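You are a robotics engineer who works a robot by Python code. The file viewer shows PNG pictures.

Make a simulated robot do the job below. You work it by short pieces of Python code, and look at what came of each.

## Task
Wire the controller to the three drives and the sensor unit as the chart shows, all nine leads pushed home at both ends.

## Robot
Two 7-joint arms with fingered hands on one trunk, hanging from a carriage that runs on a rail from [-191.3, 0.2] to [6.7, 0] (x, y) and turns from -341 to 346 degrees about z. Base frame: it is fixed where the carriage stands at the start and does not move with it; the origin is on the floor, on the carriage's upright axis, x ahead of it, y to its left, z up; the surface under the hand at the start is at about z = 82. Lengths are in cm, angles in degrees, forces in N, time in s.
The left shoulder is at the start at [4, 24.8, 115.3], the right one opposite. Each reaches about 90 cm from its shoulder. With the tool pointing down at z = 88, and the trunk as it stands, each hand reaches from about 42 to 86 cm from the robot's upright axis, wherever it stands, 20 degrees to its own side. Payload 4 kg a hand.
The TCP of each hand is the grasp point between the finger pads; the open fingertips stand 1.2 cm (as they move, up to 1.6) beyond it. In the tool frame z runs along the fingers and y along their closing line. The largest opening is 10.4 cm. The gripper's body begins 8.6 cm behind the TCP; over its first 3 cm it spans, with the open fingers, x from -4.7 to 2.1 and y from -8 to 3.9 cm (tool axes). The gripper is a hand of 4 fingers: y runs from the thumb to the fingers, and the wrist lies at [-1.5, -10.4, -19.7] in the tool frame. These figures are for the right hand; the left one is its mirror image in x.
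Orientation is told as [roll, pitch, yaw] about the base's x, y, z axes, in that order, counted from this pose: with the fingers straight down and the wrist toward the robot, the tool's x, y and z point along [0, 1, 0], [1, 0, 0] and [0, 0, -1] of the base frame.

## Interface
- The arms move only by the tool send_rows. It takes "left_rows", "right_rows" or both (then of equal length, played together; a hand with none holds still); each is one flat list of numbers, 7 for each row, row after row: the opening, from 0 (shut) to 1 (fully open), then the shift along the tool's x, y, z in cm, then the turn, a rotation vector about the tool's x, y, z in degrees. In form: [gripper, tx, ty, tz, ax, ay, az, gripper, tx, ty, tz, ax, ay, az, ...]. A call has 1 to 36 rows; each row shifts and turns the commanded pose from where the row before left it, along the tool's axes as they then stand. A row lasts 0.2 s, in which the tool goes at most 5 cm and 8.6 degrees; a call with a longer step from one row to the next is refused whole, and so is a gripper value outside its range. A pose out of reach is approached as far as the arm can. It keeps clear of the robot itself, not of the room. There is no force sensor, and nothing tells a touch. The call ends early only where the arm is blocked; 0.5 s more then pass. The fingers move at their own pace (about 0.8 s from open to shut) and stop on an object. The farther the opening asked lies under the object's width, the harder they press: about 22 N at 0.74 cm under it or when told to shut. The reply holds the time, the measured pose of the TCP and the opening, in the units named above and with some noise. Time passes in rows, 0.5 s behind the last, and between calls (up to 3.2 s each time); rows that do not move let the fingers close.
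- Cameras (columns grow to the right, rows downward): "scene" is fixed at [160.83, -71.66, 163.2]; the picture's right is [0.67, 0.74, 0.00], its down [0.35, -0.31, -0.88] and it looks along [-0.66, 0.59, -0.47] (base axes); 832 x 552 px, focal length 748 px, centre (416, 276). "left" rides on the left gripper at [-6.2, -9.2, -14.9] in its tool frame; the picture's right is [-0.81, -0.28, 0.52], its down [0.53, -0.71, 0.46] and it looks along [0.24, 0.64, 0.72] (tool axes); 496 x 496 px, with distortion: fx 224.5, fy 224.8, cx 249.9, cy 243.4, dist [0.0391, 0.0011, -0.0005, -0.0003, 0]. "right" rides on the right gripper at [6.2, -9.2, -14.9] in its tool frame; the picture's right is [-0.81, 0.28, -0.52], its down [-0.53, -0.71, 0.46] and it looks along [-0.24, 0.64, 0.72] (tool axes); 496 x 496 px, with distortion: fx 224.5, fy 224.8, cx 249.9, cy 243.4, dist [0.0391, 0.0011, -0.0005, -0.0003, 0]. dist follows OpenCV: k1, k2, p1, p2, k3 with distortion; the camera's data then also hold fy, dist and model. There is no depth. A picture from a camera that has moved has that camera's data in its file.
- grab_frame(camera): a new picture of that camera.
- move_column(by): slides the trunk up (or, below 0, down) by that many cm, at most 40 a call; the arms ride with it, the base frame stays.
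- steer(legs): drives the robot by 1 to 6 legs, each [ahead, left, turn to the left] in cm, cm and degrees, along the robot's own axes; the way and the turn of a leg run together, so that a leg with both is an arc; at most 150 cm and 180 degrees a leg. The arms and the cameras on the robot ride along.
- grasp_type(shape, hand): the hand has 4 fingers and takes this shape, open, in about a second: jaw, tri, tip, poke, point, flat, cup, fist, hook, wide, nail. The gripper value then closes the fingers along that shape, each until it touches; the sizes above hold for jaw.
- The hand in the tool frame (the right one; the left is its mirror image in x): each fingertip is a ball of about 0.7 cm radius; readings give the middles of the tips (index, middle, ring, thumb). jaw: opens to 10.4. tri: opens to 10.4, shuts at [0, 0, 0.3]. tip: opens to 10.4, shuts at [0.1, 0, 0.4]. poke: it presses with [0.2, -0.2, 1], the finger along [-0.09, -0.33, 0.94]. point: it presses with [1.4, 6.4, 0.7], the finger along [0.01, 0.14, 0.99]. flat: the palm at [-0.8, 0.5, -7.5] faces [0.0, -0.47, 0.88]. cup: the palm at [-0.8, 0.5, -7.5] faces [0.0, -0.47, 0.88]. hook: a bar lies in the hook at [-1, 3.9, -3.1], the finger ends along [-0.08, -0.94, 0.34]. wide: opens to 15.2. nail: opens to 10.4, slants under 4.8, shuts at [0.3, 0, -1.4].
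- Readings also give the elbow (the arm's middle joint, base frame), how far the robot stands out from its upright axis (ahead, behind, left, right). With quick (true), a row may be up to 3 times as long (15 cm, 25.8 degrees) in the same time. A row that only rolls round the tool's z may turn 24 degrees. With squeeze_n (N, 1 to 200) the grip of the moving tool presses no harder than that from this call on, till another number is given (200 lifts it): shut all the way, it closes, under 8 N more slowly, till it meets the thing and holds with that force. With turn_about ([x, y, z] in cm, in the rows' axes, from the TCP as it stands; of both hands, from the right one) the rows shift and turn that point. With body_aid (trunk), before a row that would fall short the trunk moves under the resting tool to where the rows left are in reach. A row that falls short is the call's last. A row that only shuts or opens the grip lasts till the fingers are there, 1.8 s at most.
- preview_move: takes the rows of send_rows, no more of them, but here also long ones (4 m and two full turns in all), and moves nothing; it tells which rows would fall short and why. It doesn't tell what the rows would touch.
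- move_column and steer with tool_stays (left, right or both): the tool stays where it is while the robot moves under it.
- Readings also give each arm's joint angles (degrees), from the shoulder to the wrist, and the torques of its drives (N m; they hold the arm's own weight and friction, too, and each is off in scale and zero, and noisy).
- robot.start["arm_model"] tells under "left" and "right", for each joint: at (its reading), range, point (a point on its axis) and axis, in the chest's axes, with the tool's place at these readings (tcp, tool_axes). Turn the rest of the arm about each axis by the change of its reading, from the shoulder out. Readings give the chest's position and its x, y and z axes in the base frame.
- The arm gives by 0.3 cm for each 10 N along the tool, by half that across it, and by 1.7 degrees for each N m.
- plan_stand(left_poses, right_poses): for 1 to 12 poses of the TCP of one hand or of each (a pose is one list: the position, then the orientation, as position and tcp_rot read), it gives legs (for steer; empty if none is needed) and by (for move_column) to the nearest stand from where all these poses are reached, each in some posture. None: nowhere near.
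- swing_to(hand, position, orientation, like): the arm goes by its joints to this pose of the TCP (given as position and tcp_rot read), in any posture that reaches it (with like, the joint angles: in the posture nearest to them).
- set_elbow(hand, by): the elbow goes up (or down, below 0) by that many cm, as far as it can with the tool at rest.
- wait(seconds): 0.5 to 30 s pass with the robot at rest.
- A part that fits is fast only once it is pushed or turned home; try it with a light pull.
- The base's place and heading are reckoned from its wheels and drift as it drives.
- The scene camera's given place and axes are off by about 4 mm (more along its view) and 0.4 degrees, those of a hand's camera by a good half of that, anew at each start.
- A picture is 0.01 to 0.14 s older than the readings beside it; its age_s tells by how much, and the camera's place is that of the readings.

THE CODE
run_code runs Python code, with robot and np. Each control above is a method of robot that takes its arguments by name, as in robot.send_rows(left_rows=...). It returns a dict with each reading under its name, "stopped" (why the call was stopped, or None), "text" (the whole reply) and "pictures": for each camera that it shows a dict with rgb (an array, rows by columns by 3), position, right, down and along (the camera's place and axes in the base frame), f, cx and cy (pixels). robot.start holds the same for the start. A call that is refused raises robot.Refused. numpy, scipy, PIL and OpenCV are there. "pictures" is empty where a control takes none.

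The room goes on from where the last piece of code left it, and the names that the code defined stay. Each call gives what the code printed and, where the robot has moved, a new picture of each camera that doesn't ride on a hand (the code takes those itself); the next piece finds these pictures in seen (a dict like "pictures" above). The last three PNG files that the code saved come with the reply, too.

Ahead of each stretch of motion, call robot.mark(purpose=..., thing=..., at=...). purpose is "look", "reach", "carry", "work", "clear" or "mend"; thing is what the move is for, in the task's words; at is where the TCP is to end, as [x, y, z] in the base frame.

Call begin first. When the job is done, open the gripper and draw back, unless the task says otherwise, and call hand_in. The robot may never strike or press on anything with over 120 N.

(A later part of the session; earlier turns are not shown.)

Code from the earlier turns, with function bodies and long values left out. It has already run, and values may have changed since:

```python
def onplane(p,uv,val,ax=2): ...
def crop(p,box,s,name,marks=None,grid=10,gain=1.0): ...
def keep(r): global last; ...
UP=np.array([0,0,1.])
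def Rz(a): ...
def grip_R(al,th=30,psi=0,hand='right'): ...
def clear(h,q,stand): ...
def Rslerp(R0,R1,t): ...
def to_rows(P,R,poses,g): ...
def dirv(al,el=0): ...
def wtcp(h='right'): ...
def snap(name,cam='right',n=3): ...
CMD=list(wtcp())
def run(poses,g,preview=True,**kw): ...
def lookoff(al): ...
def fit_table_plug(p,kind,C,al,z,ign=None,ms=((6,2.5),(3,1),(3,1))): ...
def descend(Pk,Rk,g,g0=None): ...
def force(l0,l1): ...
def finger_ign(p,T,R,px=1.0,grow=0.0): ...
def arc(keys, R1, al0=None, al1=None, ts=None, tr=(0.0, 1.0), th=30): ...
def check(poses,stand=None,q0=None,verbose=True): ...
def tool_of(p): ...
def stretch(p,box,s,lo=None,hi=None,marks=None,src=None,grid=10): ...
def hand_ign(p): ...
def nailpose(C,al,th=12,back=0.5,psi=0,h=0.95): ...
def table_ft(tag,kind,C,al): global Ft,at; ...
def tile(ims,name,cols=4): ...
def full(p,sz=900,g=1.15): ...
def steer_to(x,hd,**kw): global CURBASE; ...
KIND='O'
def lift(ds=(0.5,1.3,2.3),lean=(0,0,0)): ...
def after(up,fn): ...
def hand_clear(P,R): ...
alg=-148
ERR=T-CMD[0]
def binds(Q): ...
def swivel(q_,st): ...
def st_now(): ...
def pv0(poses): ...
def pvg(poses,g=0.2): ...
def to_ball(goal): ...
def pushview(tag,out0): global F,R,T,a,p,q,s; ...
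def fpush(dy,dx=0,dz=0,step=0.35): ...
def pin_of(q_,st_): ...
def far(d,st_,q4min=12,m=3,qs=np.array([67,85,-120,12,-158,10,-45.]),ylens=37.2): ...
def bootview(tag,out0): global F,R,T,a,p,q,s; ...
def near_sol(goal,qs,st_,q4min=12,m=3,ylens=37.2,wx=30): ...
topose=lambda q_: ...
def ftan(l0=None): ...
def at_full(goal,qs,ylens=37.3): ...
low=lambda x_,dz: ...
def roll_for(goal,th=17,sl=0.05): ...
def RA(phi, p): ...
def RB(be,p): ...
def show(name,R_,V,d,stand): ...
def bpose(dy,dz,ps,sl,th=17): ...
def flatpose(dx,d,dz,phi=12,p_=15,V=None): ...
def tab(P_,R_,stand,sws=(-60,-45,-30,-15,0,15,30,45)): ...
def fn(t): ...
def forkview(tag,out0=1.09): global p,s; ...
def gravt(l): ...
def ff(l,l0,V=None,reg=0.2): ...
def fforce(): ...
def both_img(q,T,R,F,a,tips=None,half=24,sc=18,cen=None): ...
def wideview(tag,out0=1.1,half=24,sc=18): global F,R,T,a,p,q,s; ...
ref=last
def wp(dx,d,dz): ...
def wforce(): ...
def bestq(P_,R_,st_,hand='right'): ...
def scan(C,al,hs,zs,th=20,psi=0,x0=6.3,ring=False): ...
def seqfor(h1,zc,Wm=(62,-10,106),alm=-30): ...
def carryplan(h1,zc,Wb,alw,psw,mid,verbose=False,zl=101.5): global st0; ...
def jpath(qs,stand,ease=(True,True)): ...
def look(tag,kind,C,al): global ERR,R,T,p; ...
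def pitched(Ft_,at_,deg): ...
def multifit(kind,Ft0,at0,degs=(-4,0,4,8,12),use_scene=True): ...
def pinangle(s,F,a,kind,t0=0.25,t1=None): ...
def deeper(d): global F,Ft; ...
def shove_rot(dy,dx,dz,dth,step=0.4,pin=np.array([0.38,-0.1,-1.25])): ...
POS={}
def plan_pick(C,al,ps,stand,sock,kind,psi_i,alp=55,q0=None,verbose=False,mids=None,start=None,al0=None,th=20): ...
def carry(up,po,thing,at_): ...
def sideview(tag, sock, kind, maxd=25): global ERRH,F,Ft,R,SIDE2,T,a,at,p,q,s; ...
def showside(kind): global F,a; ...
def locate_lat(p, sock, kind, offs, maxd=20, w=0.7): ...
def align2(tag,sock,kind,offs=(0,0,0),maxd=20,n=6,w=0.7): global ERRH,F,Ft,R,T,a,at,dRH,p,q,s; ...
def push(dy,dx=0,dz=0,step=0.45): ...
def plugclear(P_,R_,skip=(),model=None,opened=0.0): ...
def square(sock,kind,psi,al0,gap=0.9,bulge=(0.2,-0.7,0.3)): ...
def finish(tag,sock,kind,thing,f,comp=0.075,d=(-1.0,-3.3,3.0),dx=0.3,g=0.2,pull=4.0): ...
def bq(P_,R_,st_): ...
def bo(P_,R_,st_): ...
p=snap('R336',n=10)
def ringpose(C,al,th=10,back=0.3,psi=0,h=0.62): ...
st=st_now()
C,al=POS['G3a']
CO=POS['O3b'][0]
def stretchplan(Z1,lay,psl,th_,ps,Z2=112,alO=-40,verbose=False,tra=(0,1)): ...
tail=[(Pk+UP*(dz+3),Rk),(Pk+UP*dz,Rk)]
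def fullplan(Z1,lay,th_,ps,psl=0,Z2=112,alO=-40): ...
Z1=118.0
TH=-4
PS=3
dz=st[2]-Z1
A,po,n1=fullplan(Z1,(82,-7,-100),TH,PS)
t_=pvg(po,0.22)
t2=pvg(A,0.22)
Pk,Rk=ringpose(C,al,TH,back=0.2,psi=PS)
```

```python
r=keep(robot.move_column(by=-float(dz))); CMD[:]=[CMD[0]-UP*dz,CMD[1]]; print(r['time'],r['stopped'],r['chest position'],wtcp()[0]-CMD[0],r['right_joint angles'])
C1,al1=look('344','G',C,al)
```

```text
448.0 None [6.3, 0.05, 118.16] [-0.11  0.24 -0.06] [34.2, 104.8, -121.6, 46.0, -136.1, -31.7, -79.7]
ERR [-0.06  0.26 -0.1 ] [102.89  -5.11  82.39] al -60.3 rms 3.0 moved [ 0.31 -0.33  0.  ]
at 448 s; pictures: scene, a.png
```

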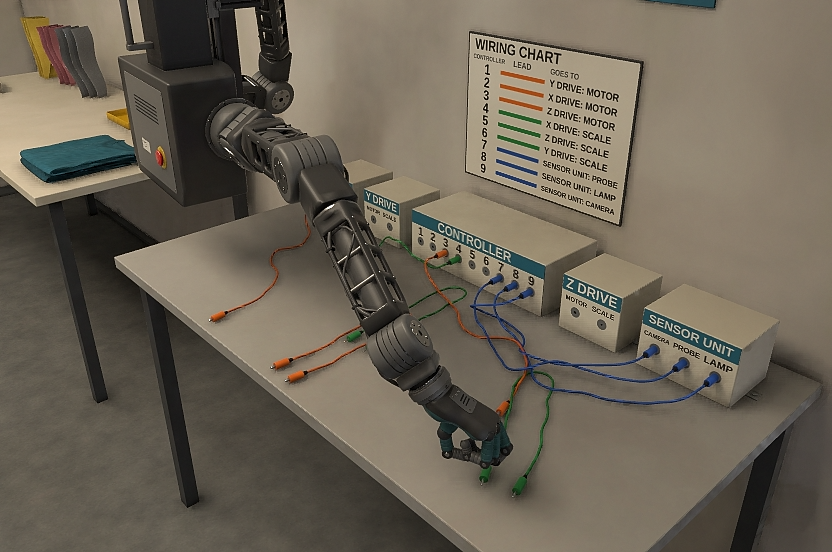

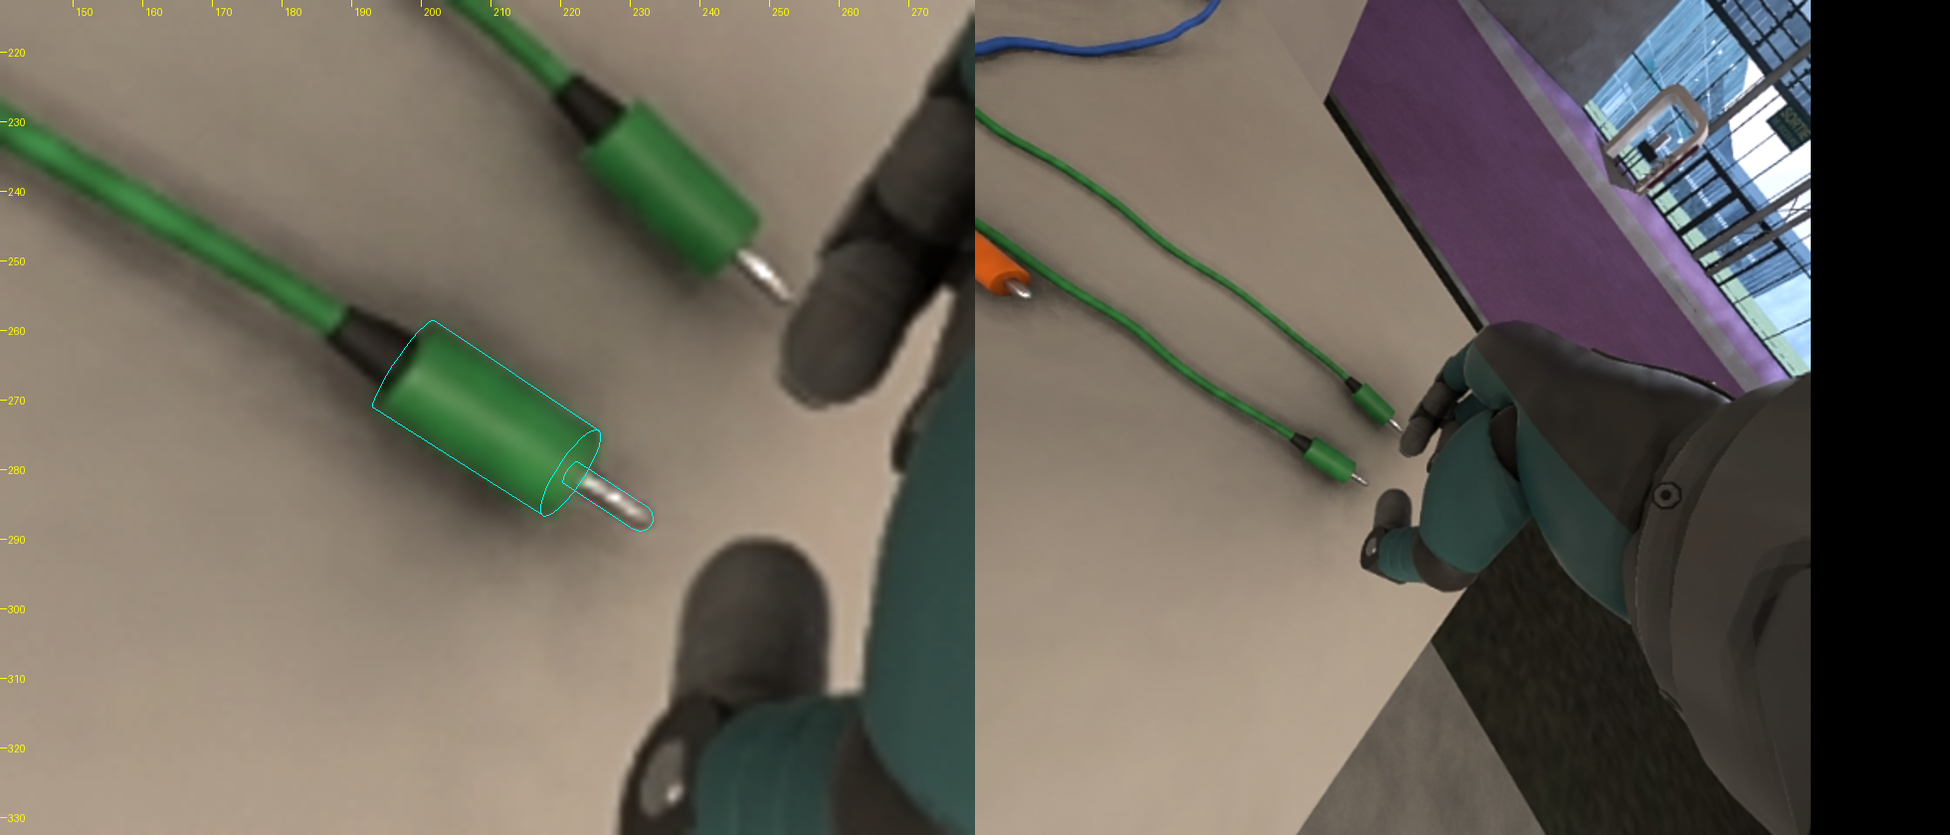

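```python
def rpick(C,al,kind,tag,th,psi,back=0.1,h=0.64,g=0.22):
    global ref,p,Cg,alg
    Pk,Rk=ringpose(C,al,th,back=back,psi=psi,h=h); Pk=Pk-ERR
    po=descend(Pk,Rk,g); po=[(CMD[0]+(po[0][0]-CMD[0])*0.45,Rslerp(CMD[1],Rk,0.3))]+po
    ref=dict(last); r=run(po,g,squeeze_n=200)
    if r is None: return False
    f=force(ref,last)[0]; p=snap('R'+tag,n=3); T,R=tool_of(p); tp=np.array(last['right_fingertips'])
    C2,al2,e=fit_table_plug(p,kind,C,al,82.39,finger_ign(p,T,R)); mid=T+R@(tp[0]+tp[3])/2
    beh,lat=(C2-mid)@dirv(al2),(mid-C2)@np.cross(dirv(al2),UP); Cg,alg=C2,al2
    print('on the table F',f,'pinch behind the centre %.2f lateral %.2f above %.2f, plug turned %.1f, rms %.1f'%(beh,lat,mid[2]-82.39,al2-al,e))
    crop(p,(190,230,300,340),7,'b.png',gain=1.3)
    if not(abs(beh)<0.7 and abs(lat)<0.45 and mid[2]-82.39<0.62 and f[2]>3): return False
    for i in range(2):
        r=keep(robot.send_rows(right_rows=[0,0,0,0,0,0,0],squeeze_n=16)); tp=np.array(last['right_fingertips']); d=np.linalg.norm(tp[0]-tp[3]); print('shut',r['time'],r['right_gripper_width'],tp[0],tp[3])
        if d<2.6: break
    table_ft(tag+'2',kind,C2,al2); return True
ok=rpick(C1,al1,'G','345',TH,PS); print(ok)
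```

```text
t 449.5 cmd [103.21  -5.5   81.05] err [0.02 0.2  0.23] [-0.17 -0.1   0.13] w 2.25 q [36.2, 97.3, -126.6, 41.8, -129.1, -29.2, -81.8] chest [6.32, 0.02, 118.16]
on the table F [-0.85  0.08  5.03] pinch behind the centre 0.04 lateral -0.22 above 0.41, plug turned -1.8, rms 3.0
shut 450.2 1.33 [ 0.29  1.19 -1.33] [ 0.2  -1.53 -1.51]
shut 450.9 1.0 [ 0.33  0.98 -1.46] [ 0.33 -1.27 -1.62]
on the table [-1.06 -0.02 -1.05] [-1.   -0.02  0.07] 3.2
True
at 451 s; pictures: scene, b.png
```

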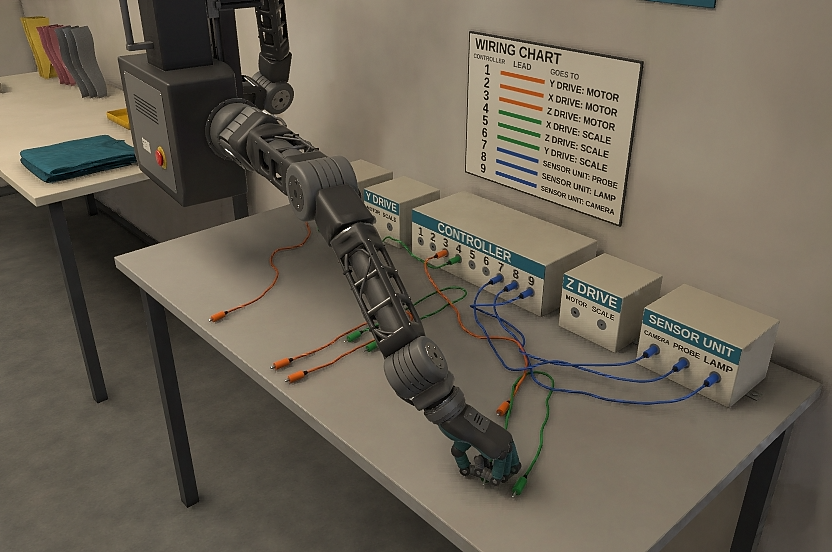

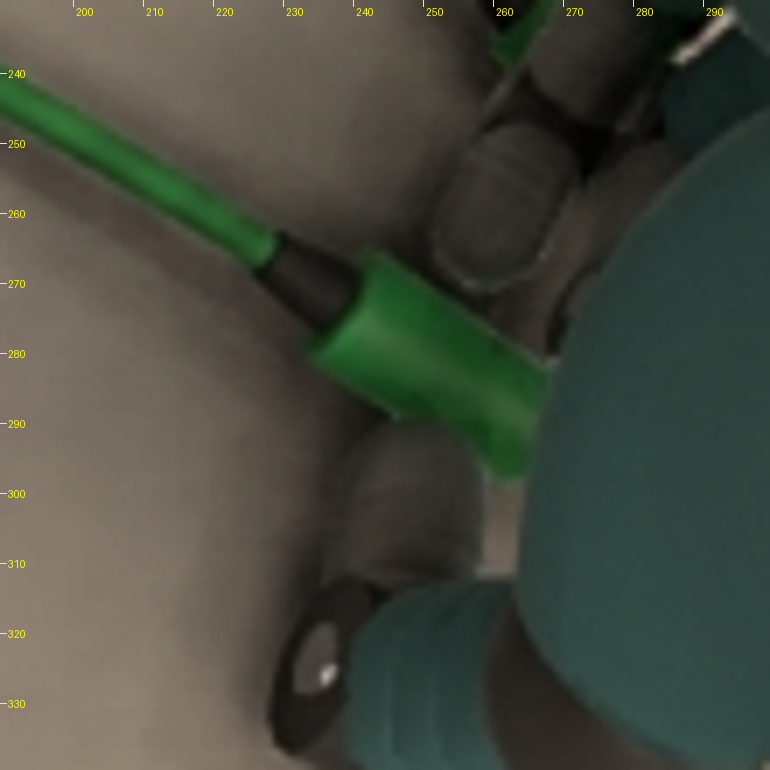

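```python
Pk,Rk=CMD[0].copy(),CMD[1].copy(); up=lift(lean=(0,0.1,0))
lay=(81.5,-7,-100); Pd,Rd=ringpose(np.array([lay[0],lay[1],82.39]),lay[2],TH,back=0.0,psi=PS,h=0.41+0.685+0.05)
B=after(up,lambda:arc([Pk+[-2.5,0,8],np.array([91,-6.5,93.]),Pd+[1.5,0,7],Pd+UP*2.2],Rd,al0=al1+180,al1=lay[2]+180,th=TH))
c,Q=check(up+B+[(Pd,Rd)]); t_=pv0(up+B+[(Pd,Rd)]); print(binds(Q),t_,Pd,Pk)
if 'every' in t_:
    ok=carry(up,B,'third green lead, move its plug off the orange plug and into reach',Pd); q_=np.array(last['right_joint angles']); print(ok,np.round(clear('right',q_,st_now()),1),last['right_elbow'],swivel(q_,st_now()))
    s=snap('S346','scene',8); p=snap('R346',n=3); tile([stretch(s,(380,300,620,500),4,grid=20),full(p,800)],'a.png',2)
```

```text
n 13 cost 995 margin 11 clear arm/hand/trunk [13.17  1.   19.96] other arm 42.7 end q [ -42.  128.  -74.  112.  -21.  -30. -134.]
j2@8:11 every row is in reach [81.6  -7.36 81.46] [103.21  -5.5   81.05]
t 451.9 cmd [103.21  -5.4   83.35] err [-0.07  0.11 -0.16] [-0.21 -0.24  0.02] w 0.82 q [33.4, 101.3, -119.3, 45.4, -136.1, -27.7, -79.2] chest [6.3, 0.04, 118.15]
[0.3, 0.95, -1.42] [0.2, -1.35, -1.55]
t 454.3 cmd [81.6  -7.36 83.66] err [-0.33  0.1   0.06] [-0.2   0.03  0.08] w 0.69 q [43.1, 134.8, -108.8, 114.4, -148.1, 35.1, -57.2] chest [6.32, -0.01, 118.04]
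[0.3, 0.95, -1.42] [0.43, -1.32, -1.64]
True [15.4  3.2 20. ] [54.85, -16.77, 132.58] (np.float64(59.00280131238974), np.float64(26.66165322196687))
at 455 s; pictures: scene, a.png
```

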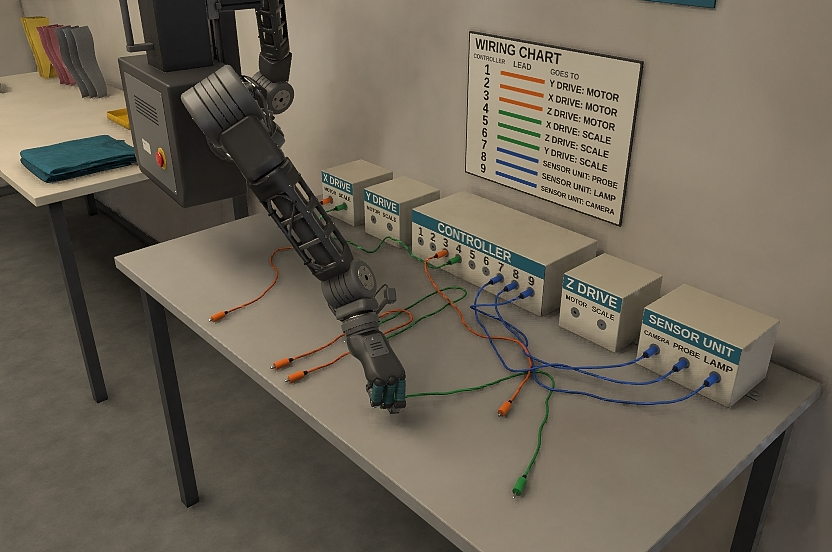

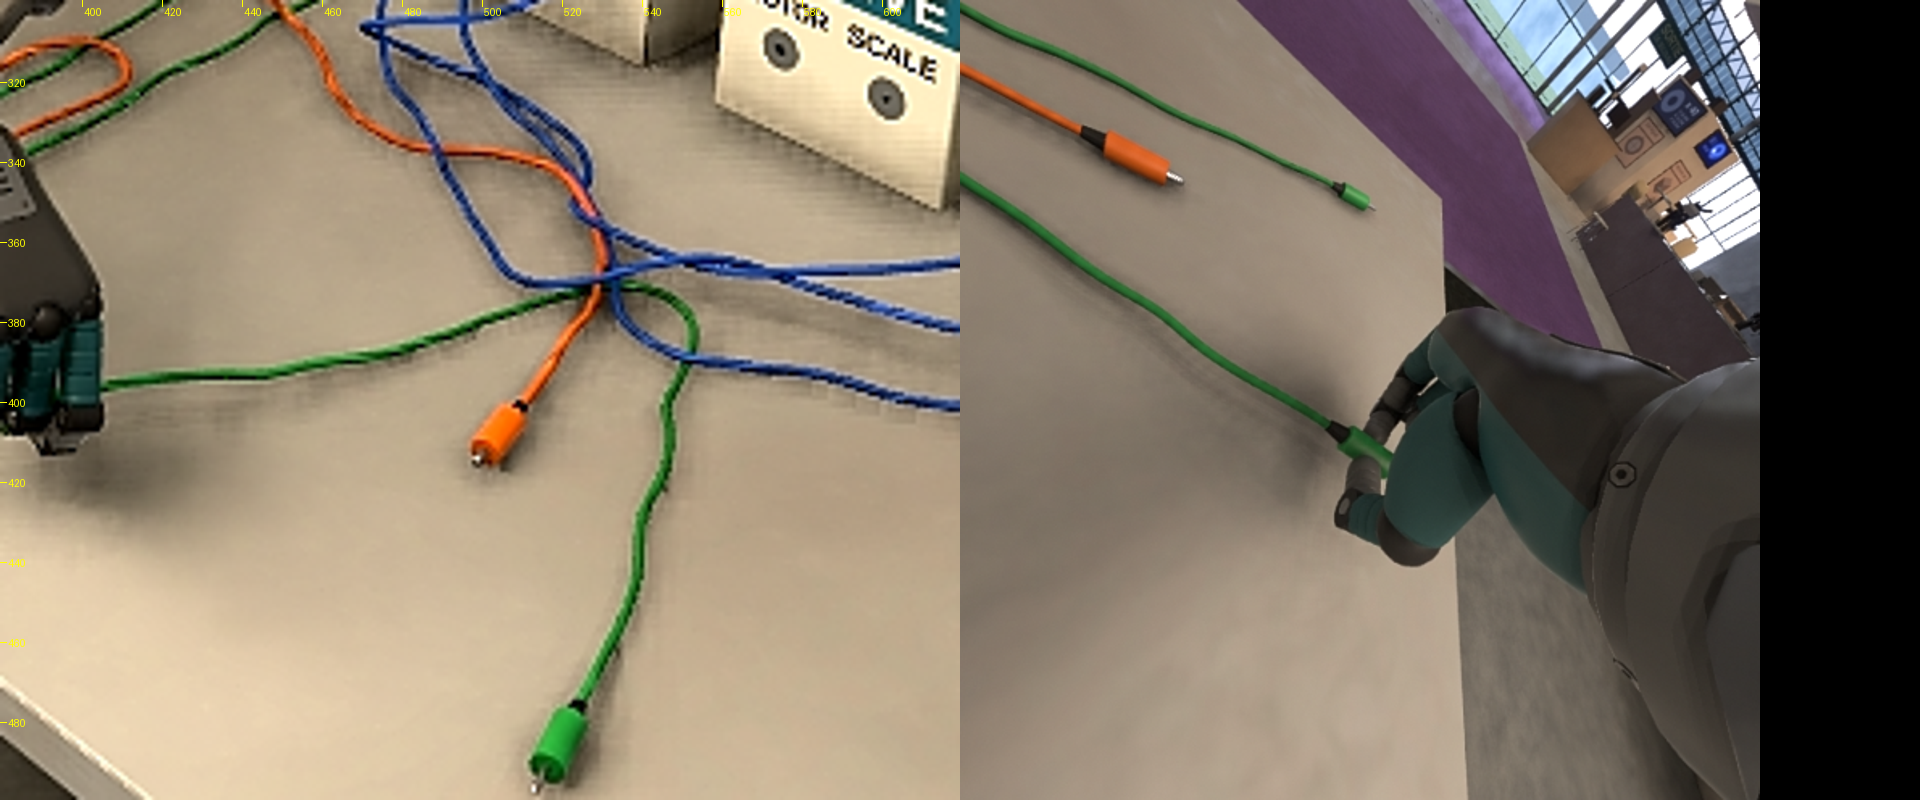

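```python
Pd=CMD[0]-UP*2.3; Rd=CMD[1].copy()
r=run([(Pd+UP*0.9,Rd),(Pd+UP*0.25,Rd),(Pd,Rd)],0)
CO,alO,e=fit_table_plug(s,'O',*POS['O3b'],82.39); print('scene',CO,alO,e); print('hand',fit_table_plug(p,'O',CO,alO,82.39))
Pk,Rk=ringpose(CO,alO,0,back=0.1,psi=3); Pl=Pk+lookoff(alO+180)+UP*1.0
rise=[(Pd,Rd),(Pd+UP*1.0,Rd),(Pd+UP*2.8+[0.2,0.5,0],Rd)]
A=after(rise,lambda:arc([(Pd+Pl)/2*[1,1,0]+[0,0,87],Pl],Rk,al0=80,al1=alO+180,th=0))
P2,R2=ringpose(np.array([90.5,6.5,82.39]),-60,0,back=0.1,psi=3)
tail=[(Pk+UP*2,Rk),(Pk,Rk),(P2,R2)]
c,Q=check(rise+A+tail); t_=pvg(rise+A+tail,0.22); print(binds(Q),t_); print(Q[-4:].round())
```

```text
t 455.4 cmd [81.6  -7.36 81.36] err [-0.16  0.11 -0.08] [-0.3   0.05  0.18] w 0.69 q [45.8, 131.7, -112.1, 112.3, -151.4, 35.9, -54.6] chest [6.34, -0.0, 118.04]
scene [93.8   9.36 82.39] -73.18312675251674 6.960870284255846
hand (array([93.99,  9.01, 82.39]), np.float64(-72.63557042786888), np.float64(5.403071735555429))
n 12 cost 657 margin 12 clear arm/hand/trunk [12.58  0.46 19.91] other arm 42.7 end q [  50.  118. -107.   87. -128.    3. -106.]
j2@3:12 every row is in reach
[[  33.  120.  -94.   87. -118.   10.  -99.]
 [  38.  114.  -94.   84. -121.   14.  -99.]
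 [  47.  112. -100.   82. -124.   15.  -99.]
 [  50.  118. -107.   87. -128.    3. -106.]]
at 455 s; pictures: scene
```

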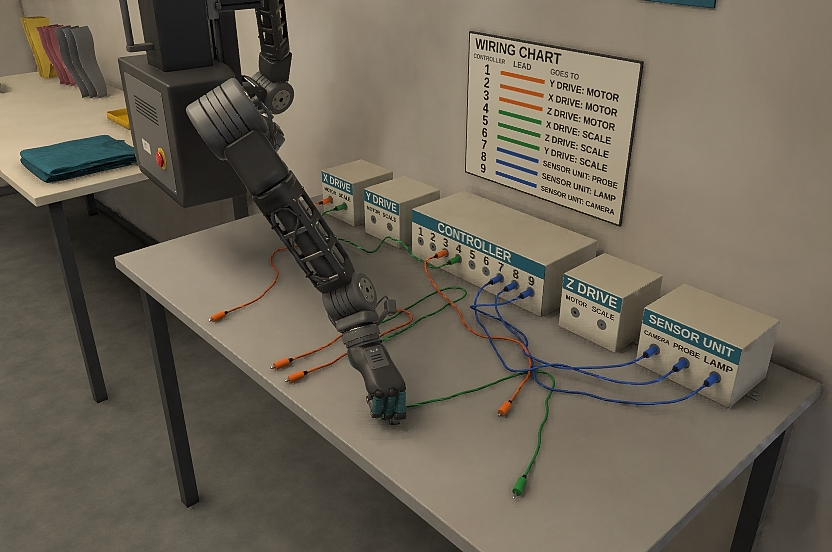

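```python
robot.mark(purpose='clear',thing='plug of the third green lead',at=[float(v) for v in rise[-1][0]])
r=run(rise[:1],0.22)
robot.mark(purpose='reach',thing='free plug of the third orange lead, to turn it into reach',at=[float(v) for v in Pk])
r=run(rise[1:]+A,0.22); q_=np.array(last['right_joint angles']); print(np.round(clear('right',q_,st_now()),1),last['right_elbow'])
C1,al1=look('347','O',CO,alO)
```

```text
t 456.7 cmd [81.6  -7.36 81.36] err [-0.23  0.11  0.12] [-0.16  0.23  0.08] w 2.76 q [45.7, 131.7, -112.0, 112.3, -151.2, 35.8, -54.8] chest [6.36, -0.0, 118.03]
t 459.0 cmd [93.43  5.97 85.51] err [-0.    0.32 -0.25] [-0.03  0.1  -0.02] w 2.37 q [22.2, 119.5, -88.7, 87.6, -134.1, 6.1, -77.6] chest [6.34, -0.0, 118.04]
[17.1  4.9 23.5] [60.55, -7.25, 130.3]
ERR [ 0.04  0.28 -0.12] [94.15  9.03 82.39] al -72.7 rms 4.1 moved [ 0.34 -0.33  0.  ]
at 459 s; pictures: scene, a.png
```

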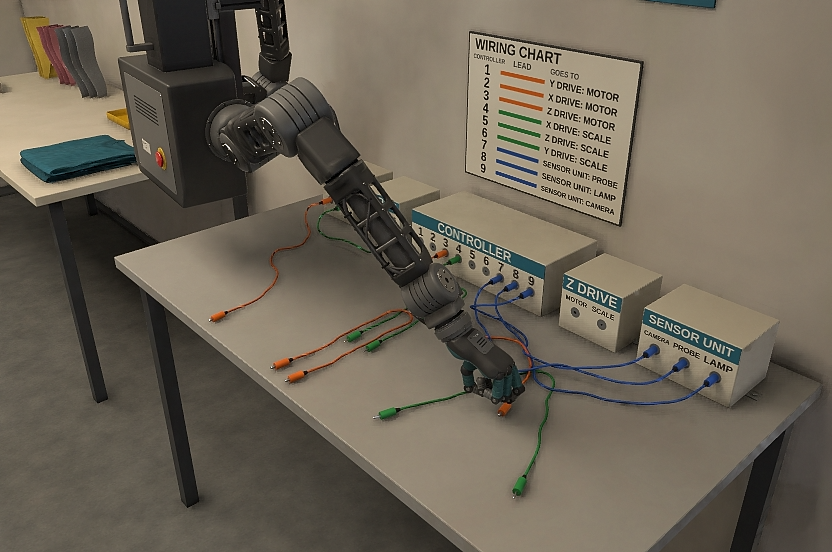

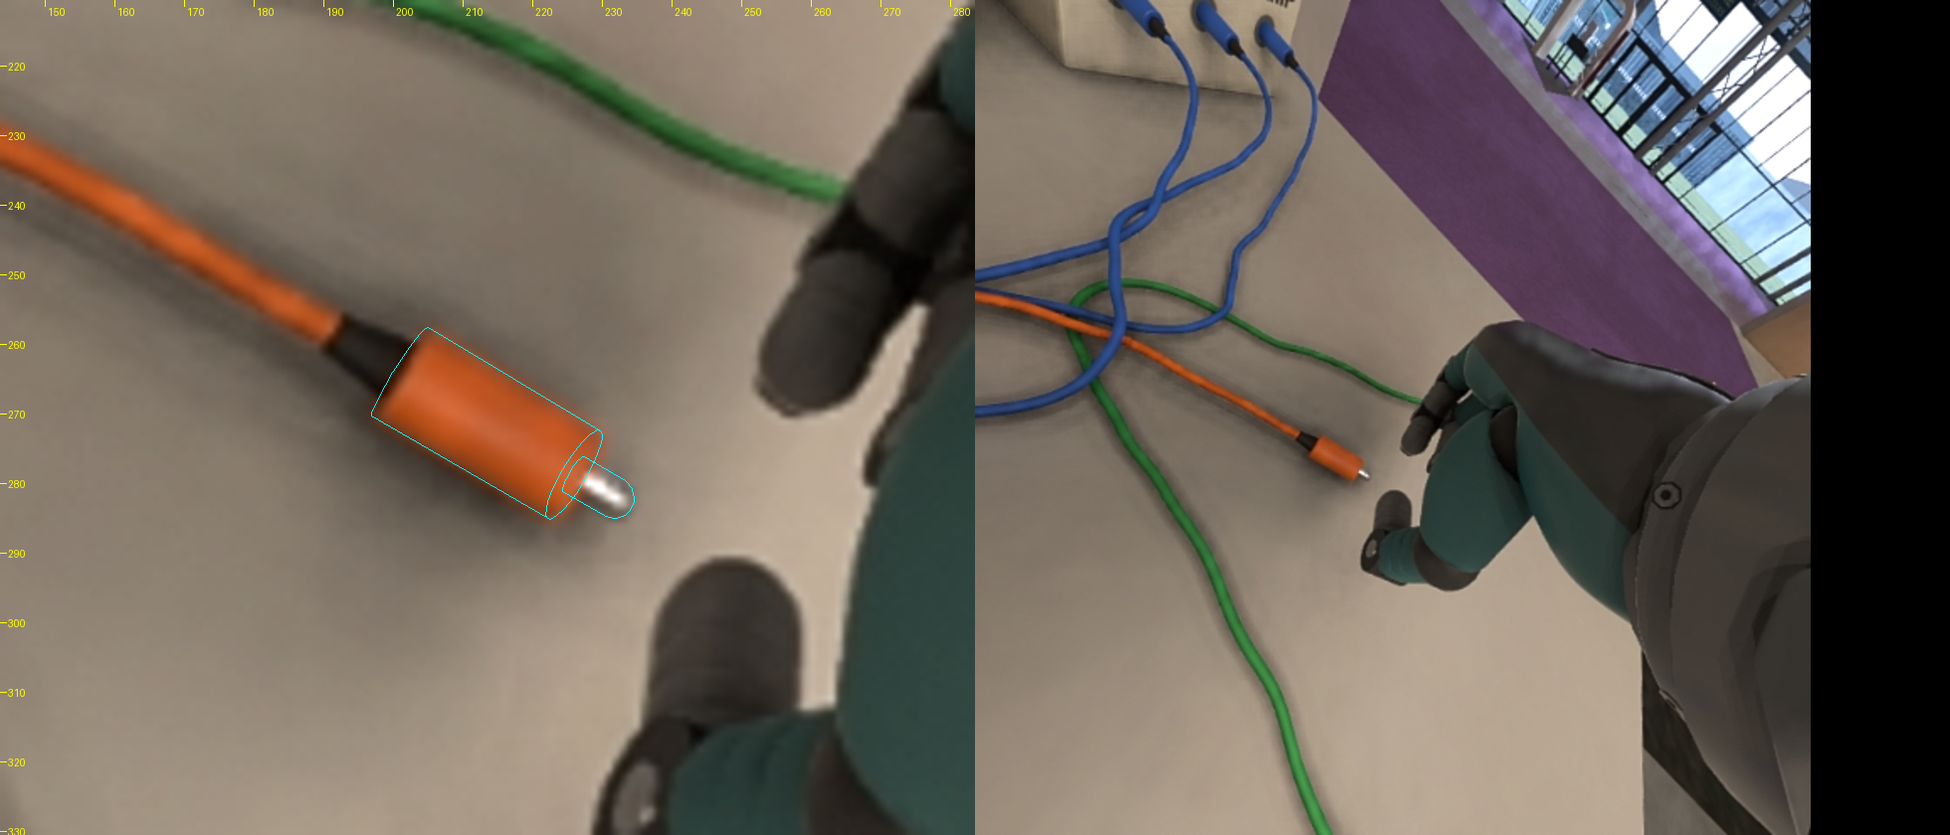

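```python
st=st_now(); CG,alG,e=fit_table_plug(snap('S348','scene',8),'G',np.array([81.5,-7,82.39]),-100,82.39); POS['G3a']=(CG,alG); print(CG,alG,e)
s=snap('S348','scene',8)
for uv in ((420,402),(440,398),(460,393),(480,387),(500,379),(520,373)): print(onplane(s,uv,81.9)[0].round(1),end=' ')
print()
for X in ((91,7,-55),(90.5,6,-55),(90,6,-50),(90,5,-60),(89.5,6,-60),(91,7,-45)):
    o=[]
    for ps in (-4,-7):
        P_,R_=nailpose(np.array([X[0],X[1],82.39]),X[2],20,back=0.6,psi=ps,h=0.62); o.append(bo(P_,R_,st)+'/'+bo(P_+lookoff(X[2])+UP*1.5,R_,st))
    P2,R2=ringpose(np.array([X[0],X[1],82.39]),X[2],0,back=0.1,psi=3)
    print(X,o,pv0([(Pk,Rk),(P2,R2)]))
for ps in (0,-4,-7):
    P_,R_=nailpose(CG,alG,20,back=0.6,psi=ps,h=0.62); print('G3a',ps,[bo(P_,R_,(st[0],st[1],z_)) for z_ in (112,118,124)])
```

```text
[81.13 -6.47 82.39] -104.05597323398757 4.315562267091695
[82.2  0.2 81.9] [83.7  3.7 81.9] [85.1  7.3 81.9] [86.2 11.3 81.9] [87.  15.8 81.9] [88.2 20.  81.9] 
(91, 7, -55) [' 15(j4)/ 13(j3)', ' 22(j6)/ 15(j3)'] every row is in reach
(90.5, 6, -55) [' 20(j6)/ 13(j6)', ' 22(j6)/ 14(j6)'] every row is in reach
(90, 6, -50) [' 20(j6)/ 15(j1)', ' 23(j6)/ 25(j1)'] every row is in reach
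(90, 5, -60) [' 19(j6)/ 12(j6)', ' 21(j6)/ 13(j6)'] every row is in reach
(89.5, 6, -60) [' 18(j6)/ 12(j6)', ' 20(j6)/ 13(j6)'] every row is in reach
(91, 7, -45) [' 22(j3)/ 13(j6)', ' 24(j6)/ 24(j1)'] every row is in reach
G3a 0 [' 22(j6)', ' 24(j6)', ' 21(j6)']
G3a -4 [' 28(j6)', ' 30(j6)', ' 29(j6)']
G3a -7 [' 33(j6)', ' 35(j6)', ' 34(j6)']
at 459 s; pictures: scene
```

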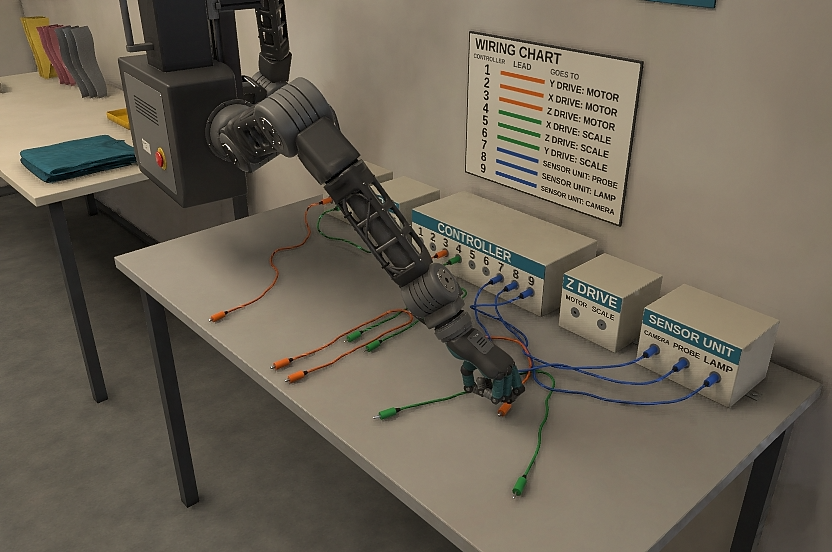

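```python
ok=rpick(C1,al1,'O','349',0,3); print(ok)
if ok:
    Pk,Rk=CMD[0].copy(),CMD[1].copy(); Cn=np.array([90.3,6.0,82.39]); M=Rz(-52-alg); P2=Cn+M@(Pk-Cg)+UP*0.3; R2=M@Rk
    po=[(Pk+UP*0.7,Rk)]+[(Pk+(P2-Pk)*t+UP*h_,Rslerp(Rk,R2,t)) for t,h_ in ((0.3,1.2),(0.68,1.1),(0.95,0.5),(1,0))]
    print(pv0(po)); robot.mark(purpose='carry',thing='free plug of the third orange lead, shift it into reach',at=[float(v) for v in P2])
    r=run(po,0); print(last['right_fingertips'][0],last['right_fingertips'][3])
    p=snap('R350',n=3); full(p,800).save('a.png')
```

```text
t 460.5 cmd [94.3   8.66 81.05] err [0.05 0.29 0.3 ] [0.07 0.13 0.02] w 2.44 q [23.2, 111.5, -87.8, 81.2, -135.0, 8.1, -77.8] chest [6.37, 0.01, 118.05]
on the table F [-2.99 -0.49  8.51] pinch behind the centre -0.18 lateral -0.23 above 0.42, plug turned -0.2, rms 3.5
shut 461.2 1.34 [ 0.32  1.24 -1.36] [ 0.18 -1.52 -1.54]
shut 461.9 0.92 [ 0.43  1.07 -1.35] [ 0.21 -1.24 -1.73]
on the table [-0.93  0.06 -1.13] [-1.    0.05  0.  ] 3.9
True
every row is in reach
t 463.3 cmd [90.75  5.62 81.35] err [ 0.14  0.1  -0.12] [-0.17 -0.26 -0.05] w 0.81 q [44.6, 117.3, -106.5, 84.5, -138.8, -6.3, -99.8] chest [6.31, -0.1, 118.17]
[0.43, 1.07, -1.35] [0.18, -1.24, -1.64]
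at 464 s; pictures: scene, b.png, a.png
```

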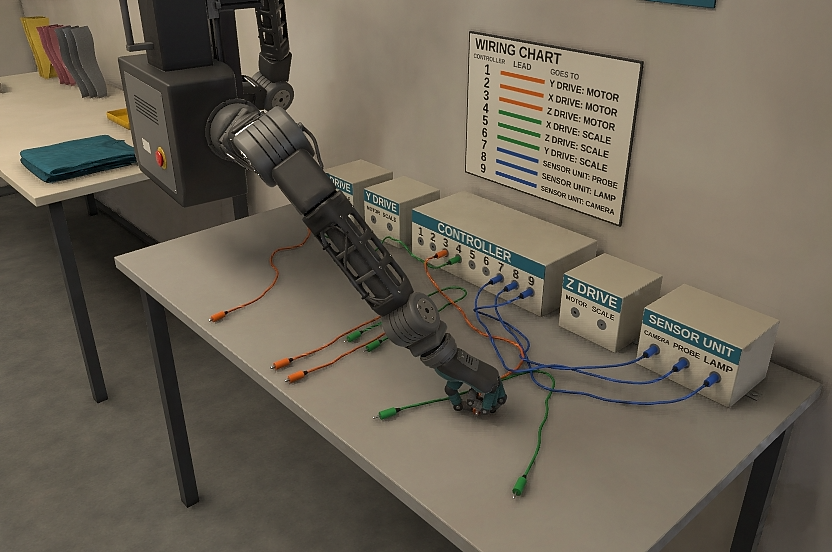

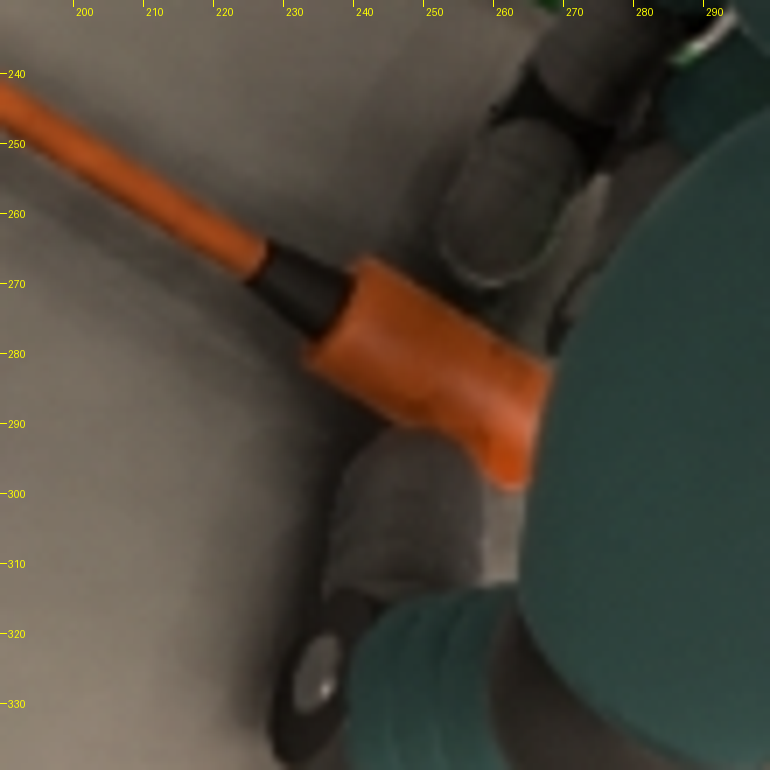

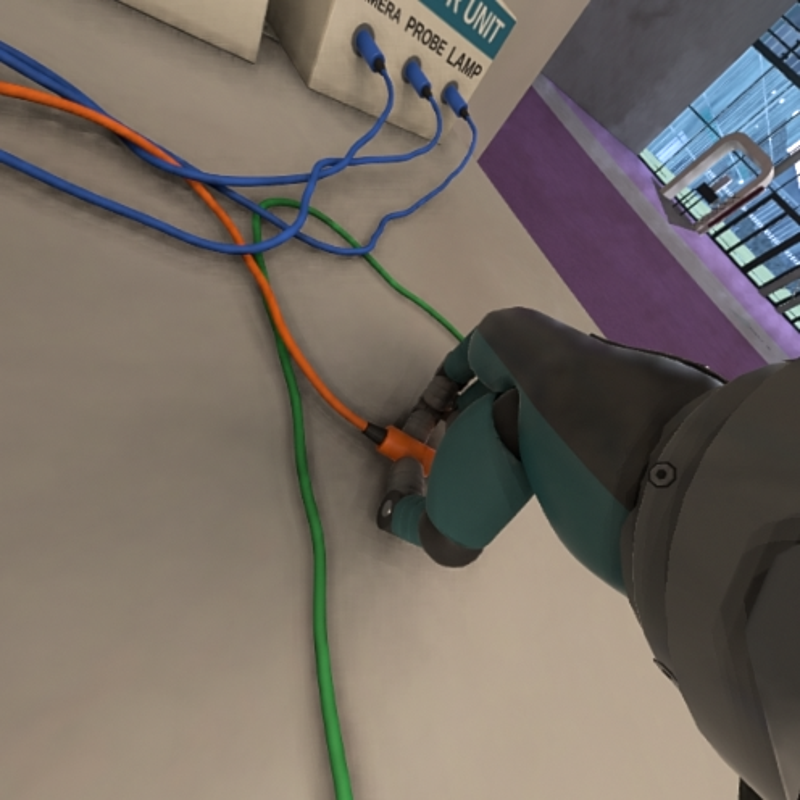

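```python
Pd,Rd=CMD[0].copy(),CMD[1].copy(); PS=-7; C=np.array([90.3,6.0,82.39]); al=-54
Pk,Rk=nailpose(C,al,20,back=0.6,psi=PS,h=0.62); Rl=grip_R(al,20,-10); Pl=Pk+lookoff(al)+UP*1.3
rise=[(Pd,Rd),(Pd+UP*1.2,Rd),(Pd+UP*3.0,Rd)]
A=after(rise,lambda:arc([(Pd+UP*3+Pl)/2+[-0.5,0,1.3],Pl],Rl,al0=128,al1=al,th=20))
tail=[(Pk+UP*2,Rk),(Pk,Rk)]
c,Q=check(rise+A+tail); t_=pvg(rise+A+tail,0.21); print(binds(Q),t_,len(A),min(hand_clear(*x_).min() for x_ in A))
if 'every' in t_:
    robot.mark(purpose='clear',thing='free plug of the third orange lead',at=[float(v) for v in rise[-1][0]]); r=run(rise[:1],0.21)
    robot.mark(purpose='reach',thing='free plug of the third orange lead',at=[float(v) for v in Pk])
    r=run(rise[1:]+A,0.21); q_=np.array(last['right_joint angles']); print(np.round(clear('right',q_,st_now()),1),last['right_elbow'])
    C1,al1=look('351','O',C,al)
```

```text
n 29 cost 996 margin 13 clear arm/hand/trunk [12.57 -0.21 22.88] other arm 42.7 end q [  1.  80. -20.  42. -99. 102.   9.]
j6@27:13 every row is in reach 24 4.0401502491241725
t 466.6 cmd [90.75  5.62 81.35] err [-0.01  0.14  0.13] [-0.24 -0.19 -0.05] w 2.57 q [43.8, 117.2, -106.1, 84.5, -138.8, -6.4, -99.4] chest [6.36, -0.09, 118.17]
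t 472.2 cmd [89.62  9.63 85.81] err [ 0.    0.25 -0.23] [-0.24  0.32 -0.01] w 2.39 q [38.3, 89.1, -63.7, 51.3, -86.7, 100.2, 16.1] chest [6.31, -0.1, 118.12]
[15.2  4.4 25.5] [64.11, 0.41, 116.33]
ERR [-0.2   0.31 -0.09] [90.24  6.6  82.39] al -87.4 rms 5.6 moved [-0.06  0.6   0.  ]
at 472 s; pictures: scene, a.png
```

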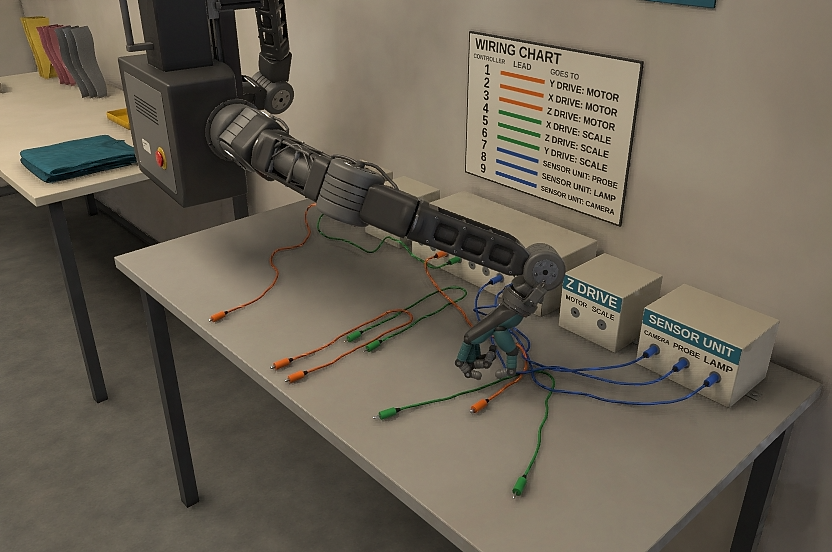

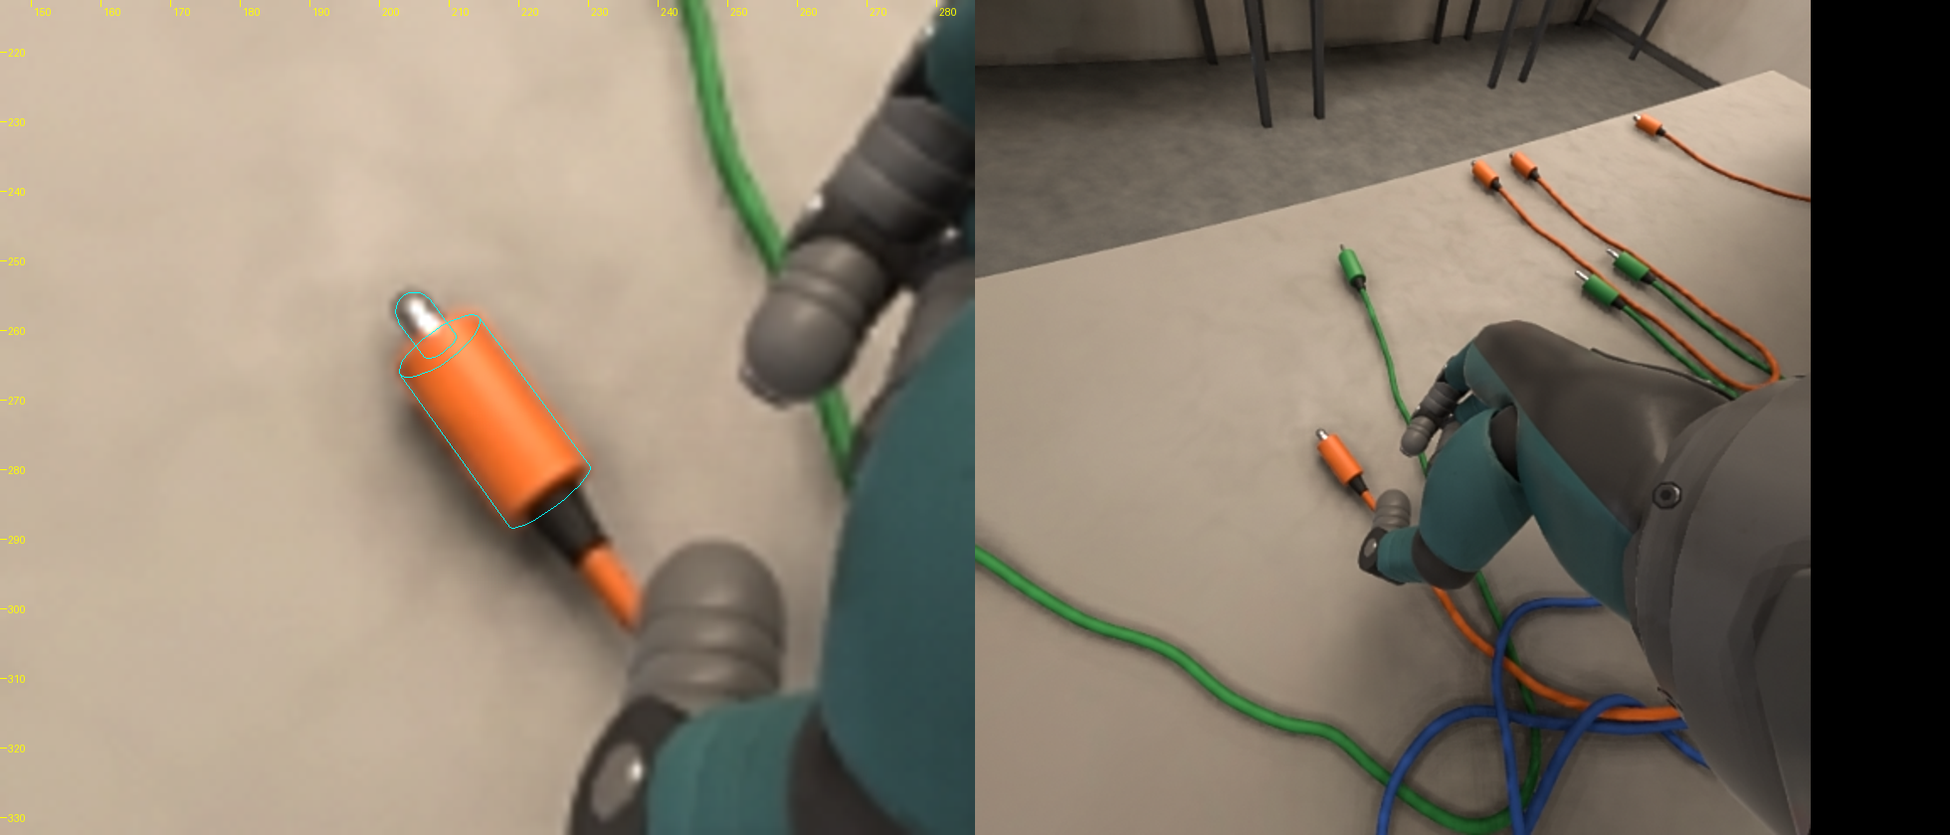

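```python
hs=(83.5,90,96,101)
for th_,ps,dal in ((20,-8.5,0),(20,-11,0),(20,-9,5),(20,-9,8),(15,-9,4)):
    P_,R_=nailpose(C1,al1+dal,th_,back=0.6,psi=ps,h=0.62); print(th_,ps,dal)
    for z_ in (102,105,108,111): print('  ',z_,' '.join(bq(P_,R_,(6.35,h,z_)) for h in hs))
```

```text
20 -8.5 0
   102    --      6(j6) 0   6(j6) 0    --   
   105   1(j6) 0   5(j6) 0   7(j6) 0    --   
   108    --      3(j4) 0    --       --   
   111    --       --       --       --   
20 -11 0
   102   7(j6) 0  13(j6)10  13(j6)14  11(j6)16
   105   3(j6) 0  15(j6)10  15(j6)15  13(j6)17
   108   7(j6) 0  15(j6) 9  16(j6)15  10(j4)13
   111   9(j4) 3  11(j6) 4  11(j4) 6    --   
20 -9 5
   102    --     13(j6) 9  13(j6)12  11(j6)16
   105   3(j6) 0  14(j6) 9  15(j6)14  13(j6)16
   108   6(j6) 0  14(j6) 7  16(j6)14  12(j4)17
   111   8(j4) 3  10(j6) 3  11(j4) 5    --   
20 -9 8
   102  10(j6) 2  15(j6)11  15(j6)14  14(j6)18
   105   2(j6) 0  17(j6)11  17(j6)15  16(j6)18
   108   7(j6) 0  17(j6)10  19(j6)15  17(j6)19
   111  10(j6) 3  14(j6) 5  18(j4)15  13(j4) 7
15 -9 4
   102   9(j6) 2  13(j6)11  13(j6)14  11(j6)16
   105   2(j6) 0  15(j6)11  15(j6)16  13(j6)18
   108   7(j6) 0  16(j6)10  16(j6)16  11(j4)14
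   111  10(j6) 4  13(j6) 4  13(j4)14    --
at 472 s; pictures: none, as the robot has not moved
```

```python
P0=CMD[0].copy()
r=keep(robot.move_column(by=-10.8,tool_stays='right')); print(r['time'],r['stopped'],r['chest position'],wtcp()[0]-P0,r['right_joint angles'])
r=steer_to(6.35,93.0,tool_stays='right'); print(CMD[0]-P0,np.round(clear('right',np.array(last['right_joint angles']),st_now()),1))
s=snap('S352','scene',8); p=snap('R352',n=4); T,R=tool_of(p)
C,al,e=fit_table_plug(p,'O',C1,al1,82.39,hand_ign(p),ms=((10,4),(6,2.5),(3,1),(3,1))); print(C,al,e)
PS=-9.5; DA=3.5; Pk,Rk=nailpose(C,al+DA,20,back=0.6,psi=PS,h=0.62); Rl=grip_R(al+DA+2,20,-13); Pl=Pk+np.array([0.4,2.2,3.6])
A=arc([(CMD[0]+Pl)/2,Pl],Rl,al0=-54,al1=al+DA+2,th=20); tail=[((Pk+Pl)/2,Rslerp(Rl,Rk,0.4)),(Pk+UP*1.5,Rslerp(Rl,Rk,0.8)),(Pk,Rk)]
c,Q=check(A+tail); print(binds(Q),pvg(A+tail,0.21),len(A))
```

```text
474.5 None [6.4, 0.09, 107.25] [-0.19  0.03 -0.09] [47.3, 96.0, -58.4, 57.6, -92.8, 113.5, 16.0]
476.4 None [6.32, 0.14, 92.6] [6.17, -0.06, 107.26] tcp [89.43  9.72 85.64] q [46.9, 110.5, -77.3, 59.6, -77.4, 103.2, 12.3]
[-0.19  0.09 -0.17] [15.3  4.4 24.8]
[90.42  6.52 82.39] -87.50895675600331 5.5478400591911
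n 8 cost 607 margin 10 clear arm/hand/trunk [12.92 -0.32 24.94] other arm 42.7 end q [  5.  95. -62.  25. -45. 105.  18.]
j6@7:10 every row is in reach 5
at 476 s; pictures: scene
```

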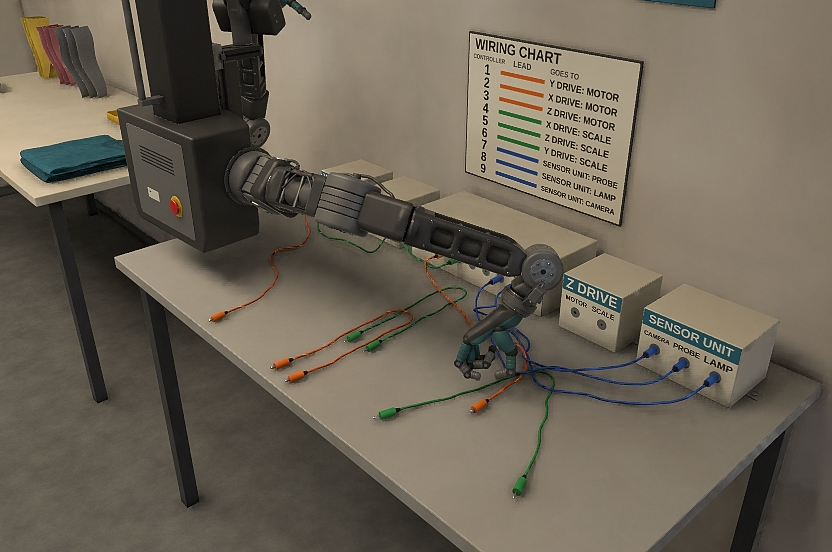

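```python
r=run(A,0.21); C1,al1=look('353','O',C,al)
def npick(C,al,kind,tag,th=20,back=0.65,h=0.62,g=0.21,psi=0,da=0):
    # from the look pose: down onto the table around the plug, and shut
    global ref,p,KIND
    KIND=kind; Pk,Rk=nailpose(C,al+da,th,back=0,psi=psi,h=h); Pk=Pk-dirv(al)*back-ERR
    po=descend(Pk,Rk,g); fr=(0.2,0.45,0.72) if last['right_gripper_width']>5 else (0.45,)
    po=[(CMD[0]+(po[0][0]-CMD[0])*t,Rslerp(CMD[1],Rk,t*0.6)) for t in fr]+[(po[0][0],Rslerp(CMD[1],Rk,0.75))]+po[1:]
    ref=dict(last); r=run(po,g,squeeze_n=200)
    if r is None: return False
    return nshut(C,al,kind,tag)
def nshut(C,al,kind,tag,force_=False):
    global p
    f=force(ref,last)[0]; p=snap('R'+tag,n=3); T,R=tool_of(p); tp=np.array(last['right_fingertips'])
    C2,al2,e=fit_table_plug(p,kind,C,al,82.39,finger_ign(p,T,R)); mid=T+R@(tp[0]+tp[3])/2; F_=C2+dirv(al2)*1.375
    beh,lat=(F_-mid)@dirv(al2),(mid-F_)@np.cross(dirv(al2),UP)
    print('on the table F',f,'pinch behind the front %.2f lateral %.2f above %.2f, plug turned %.1f, rms %.1f'%(beh,lat,mid[2]-82.39,al2-al,e))
    crop(p,(190,230,300,340),7,'b.png',gain=1.3)
    if not force_ and not(1.4<beh<2.35 and abs(lat)<0.45 and mid[2]-82.39<0.66 and f[2]>3): return False
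    for i in range(2):
        r=keep(robot.send_rows(right_rows=[0,0,0,0,0,0,0],squeeze_n=16)); tp=np.array(last['right_fingertips']); d=np.linalg.norm(tp[0]-tp[3]); print('shut',r['time'],r['right_gripper_width'],tp[0],tp[3])
        if d<2.6: break
    table_ft(tag+'2',kind,C2,al2); return True
```

```text
t 477.9 cmd [90.92  9.07 84.52] err [ 0.   -0.11  0.01] [0.18 0.13 0.05] w 2.39 q [46.7, 99.5, -76.9, 33.8, -69.3, 108.4, 25.3] chest [6.2, -0.09, 107.27]
ERR [ 0.13 -0.03  0.03] [90.47  6.6  82.39] al -87.5 rms 5.0 moved [0.05 0.08 0.  ]
at 478 s; pictures: scene, a.png
```

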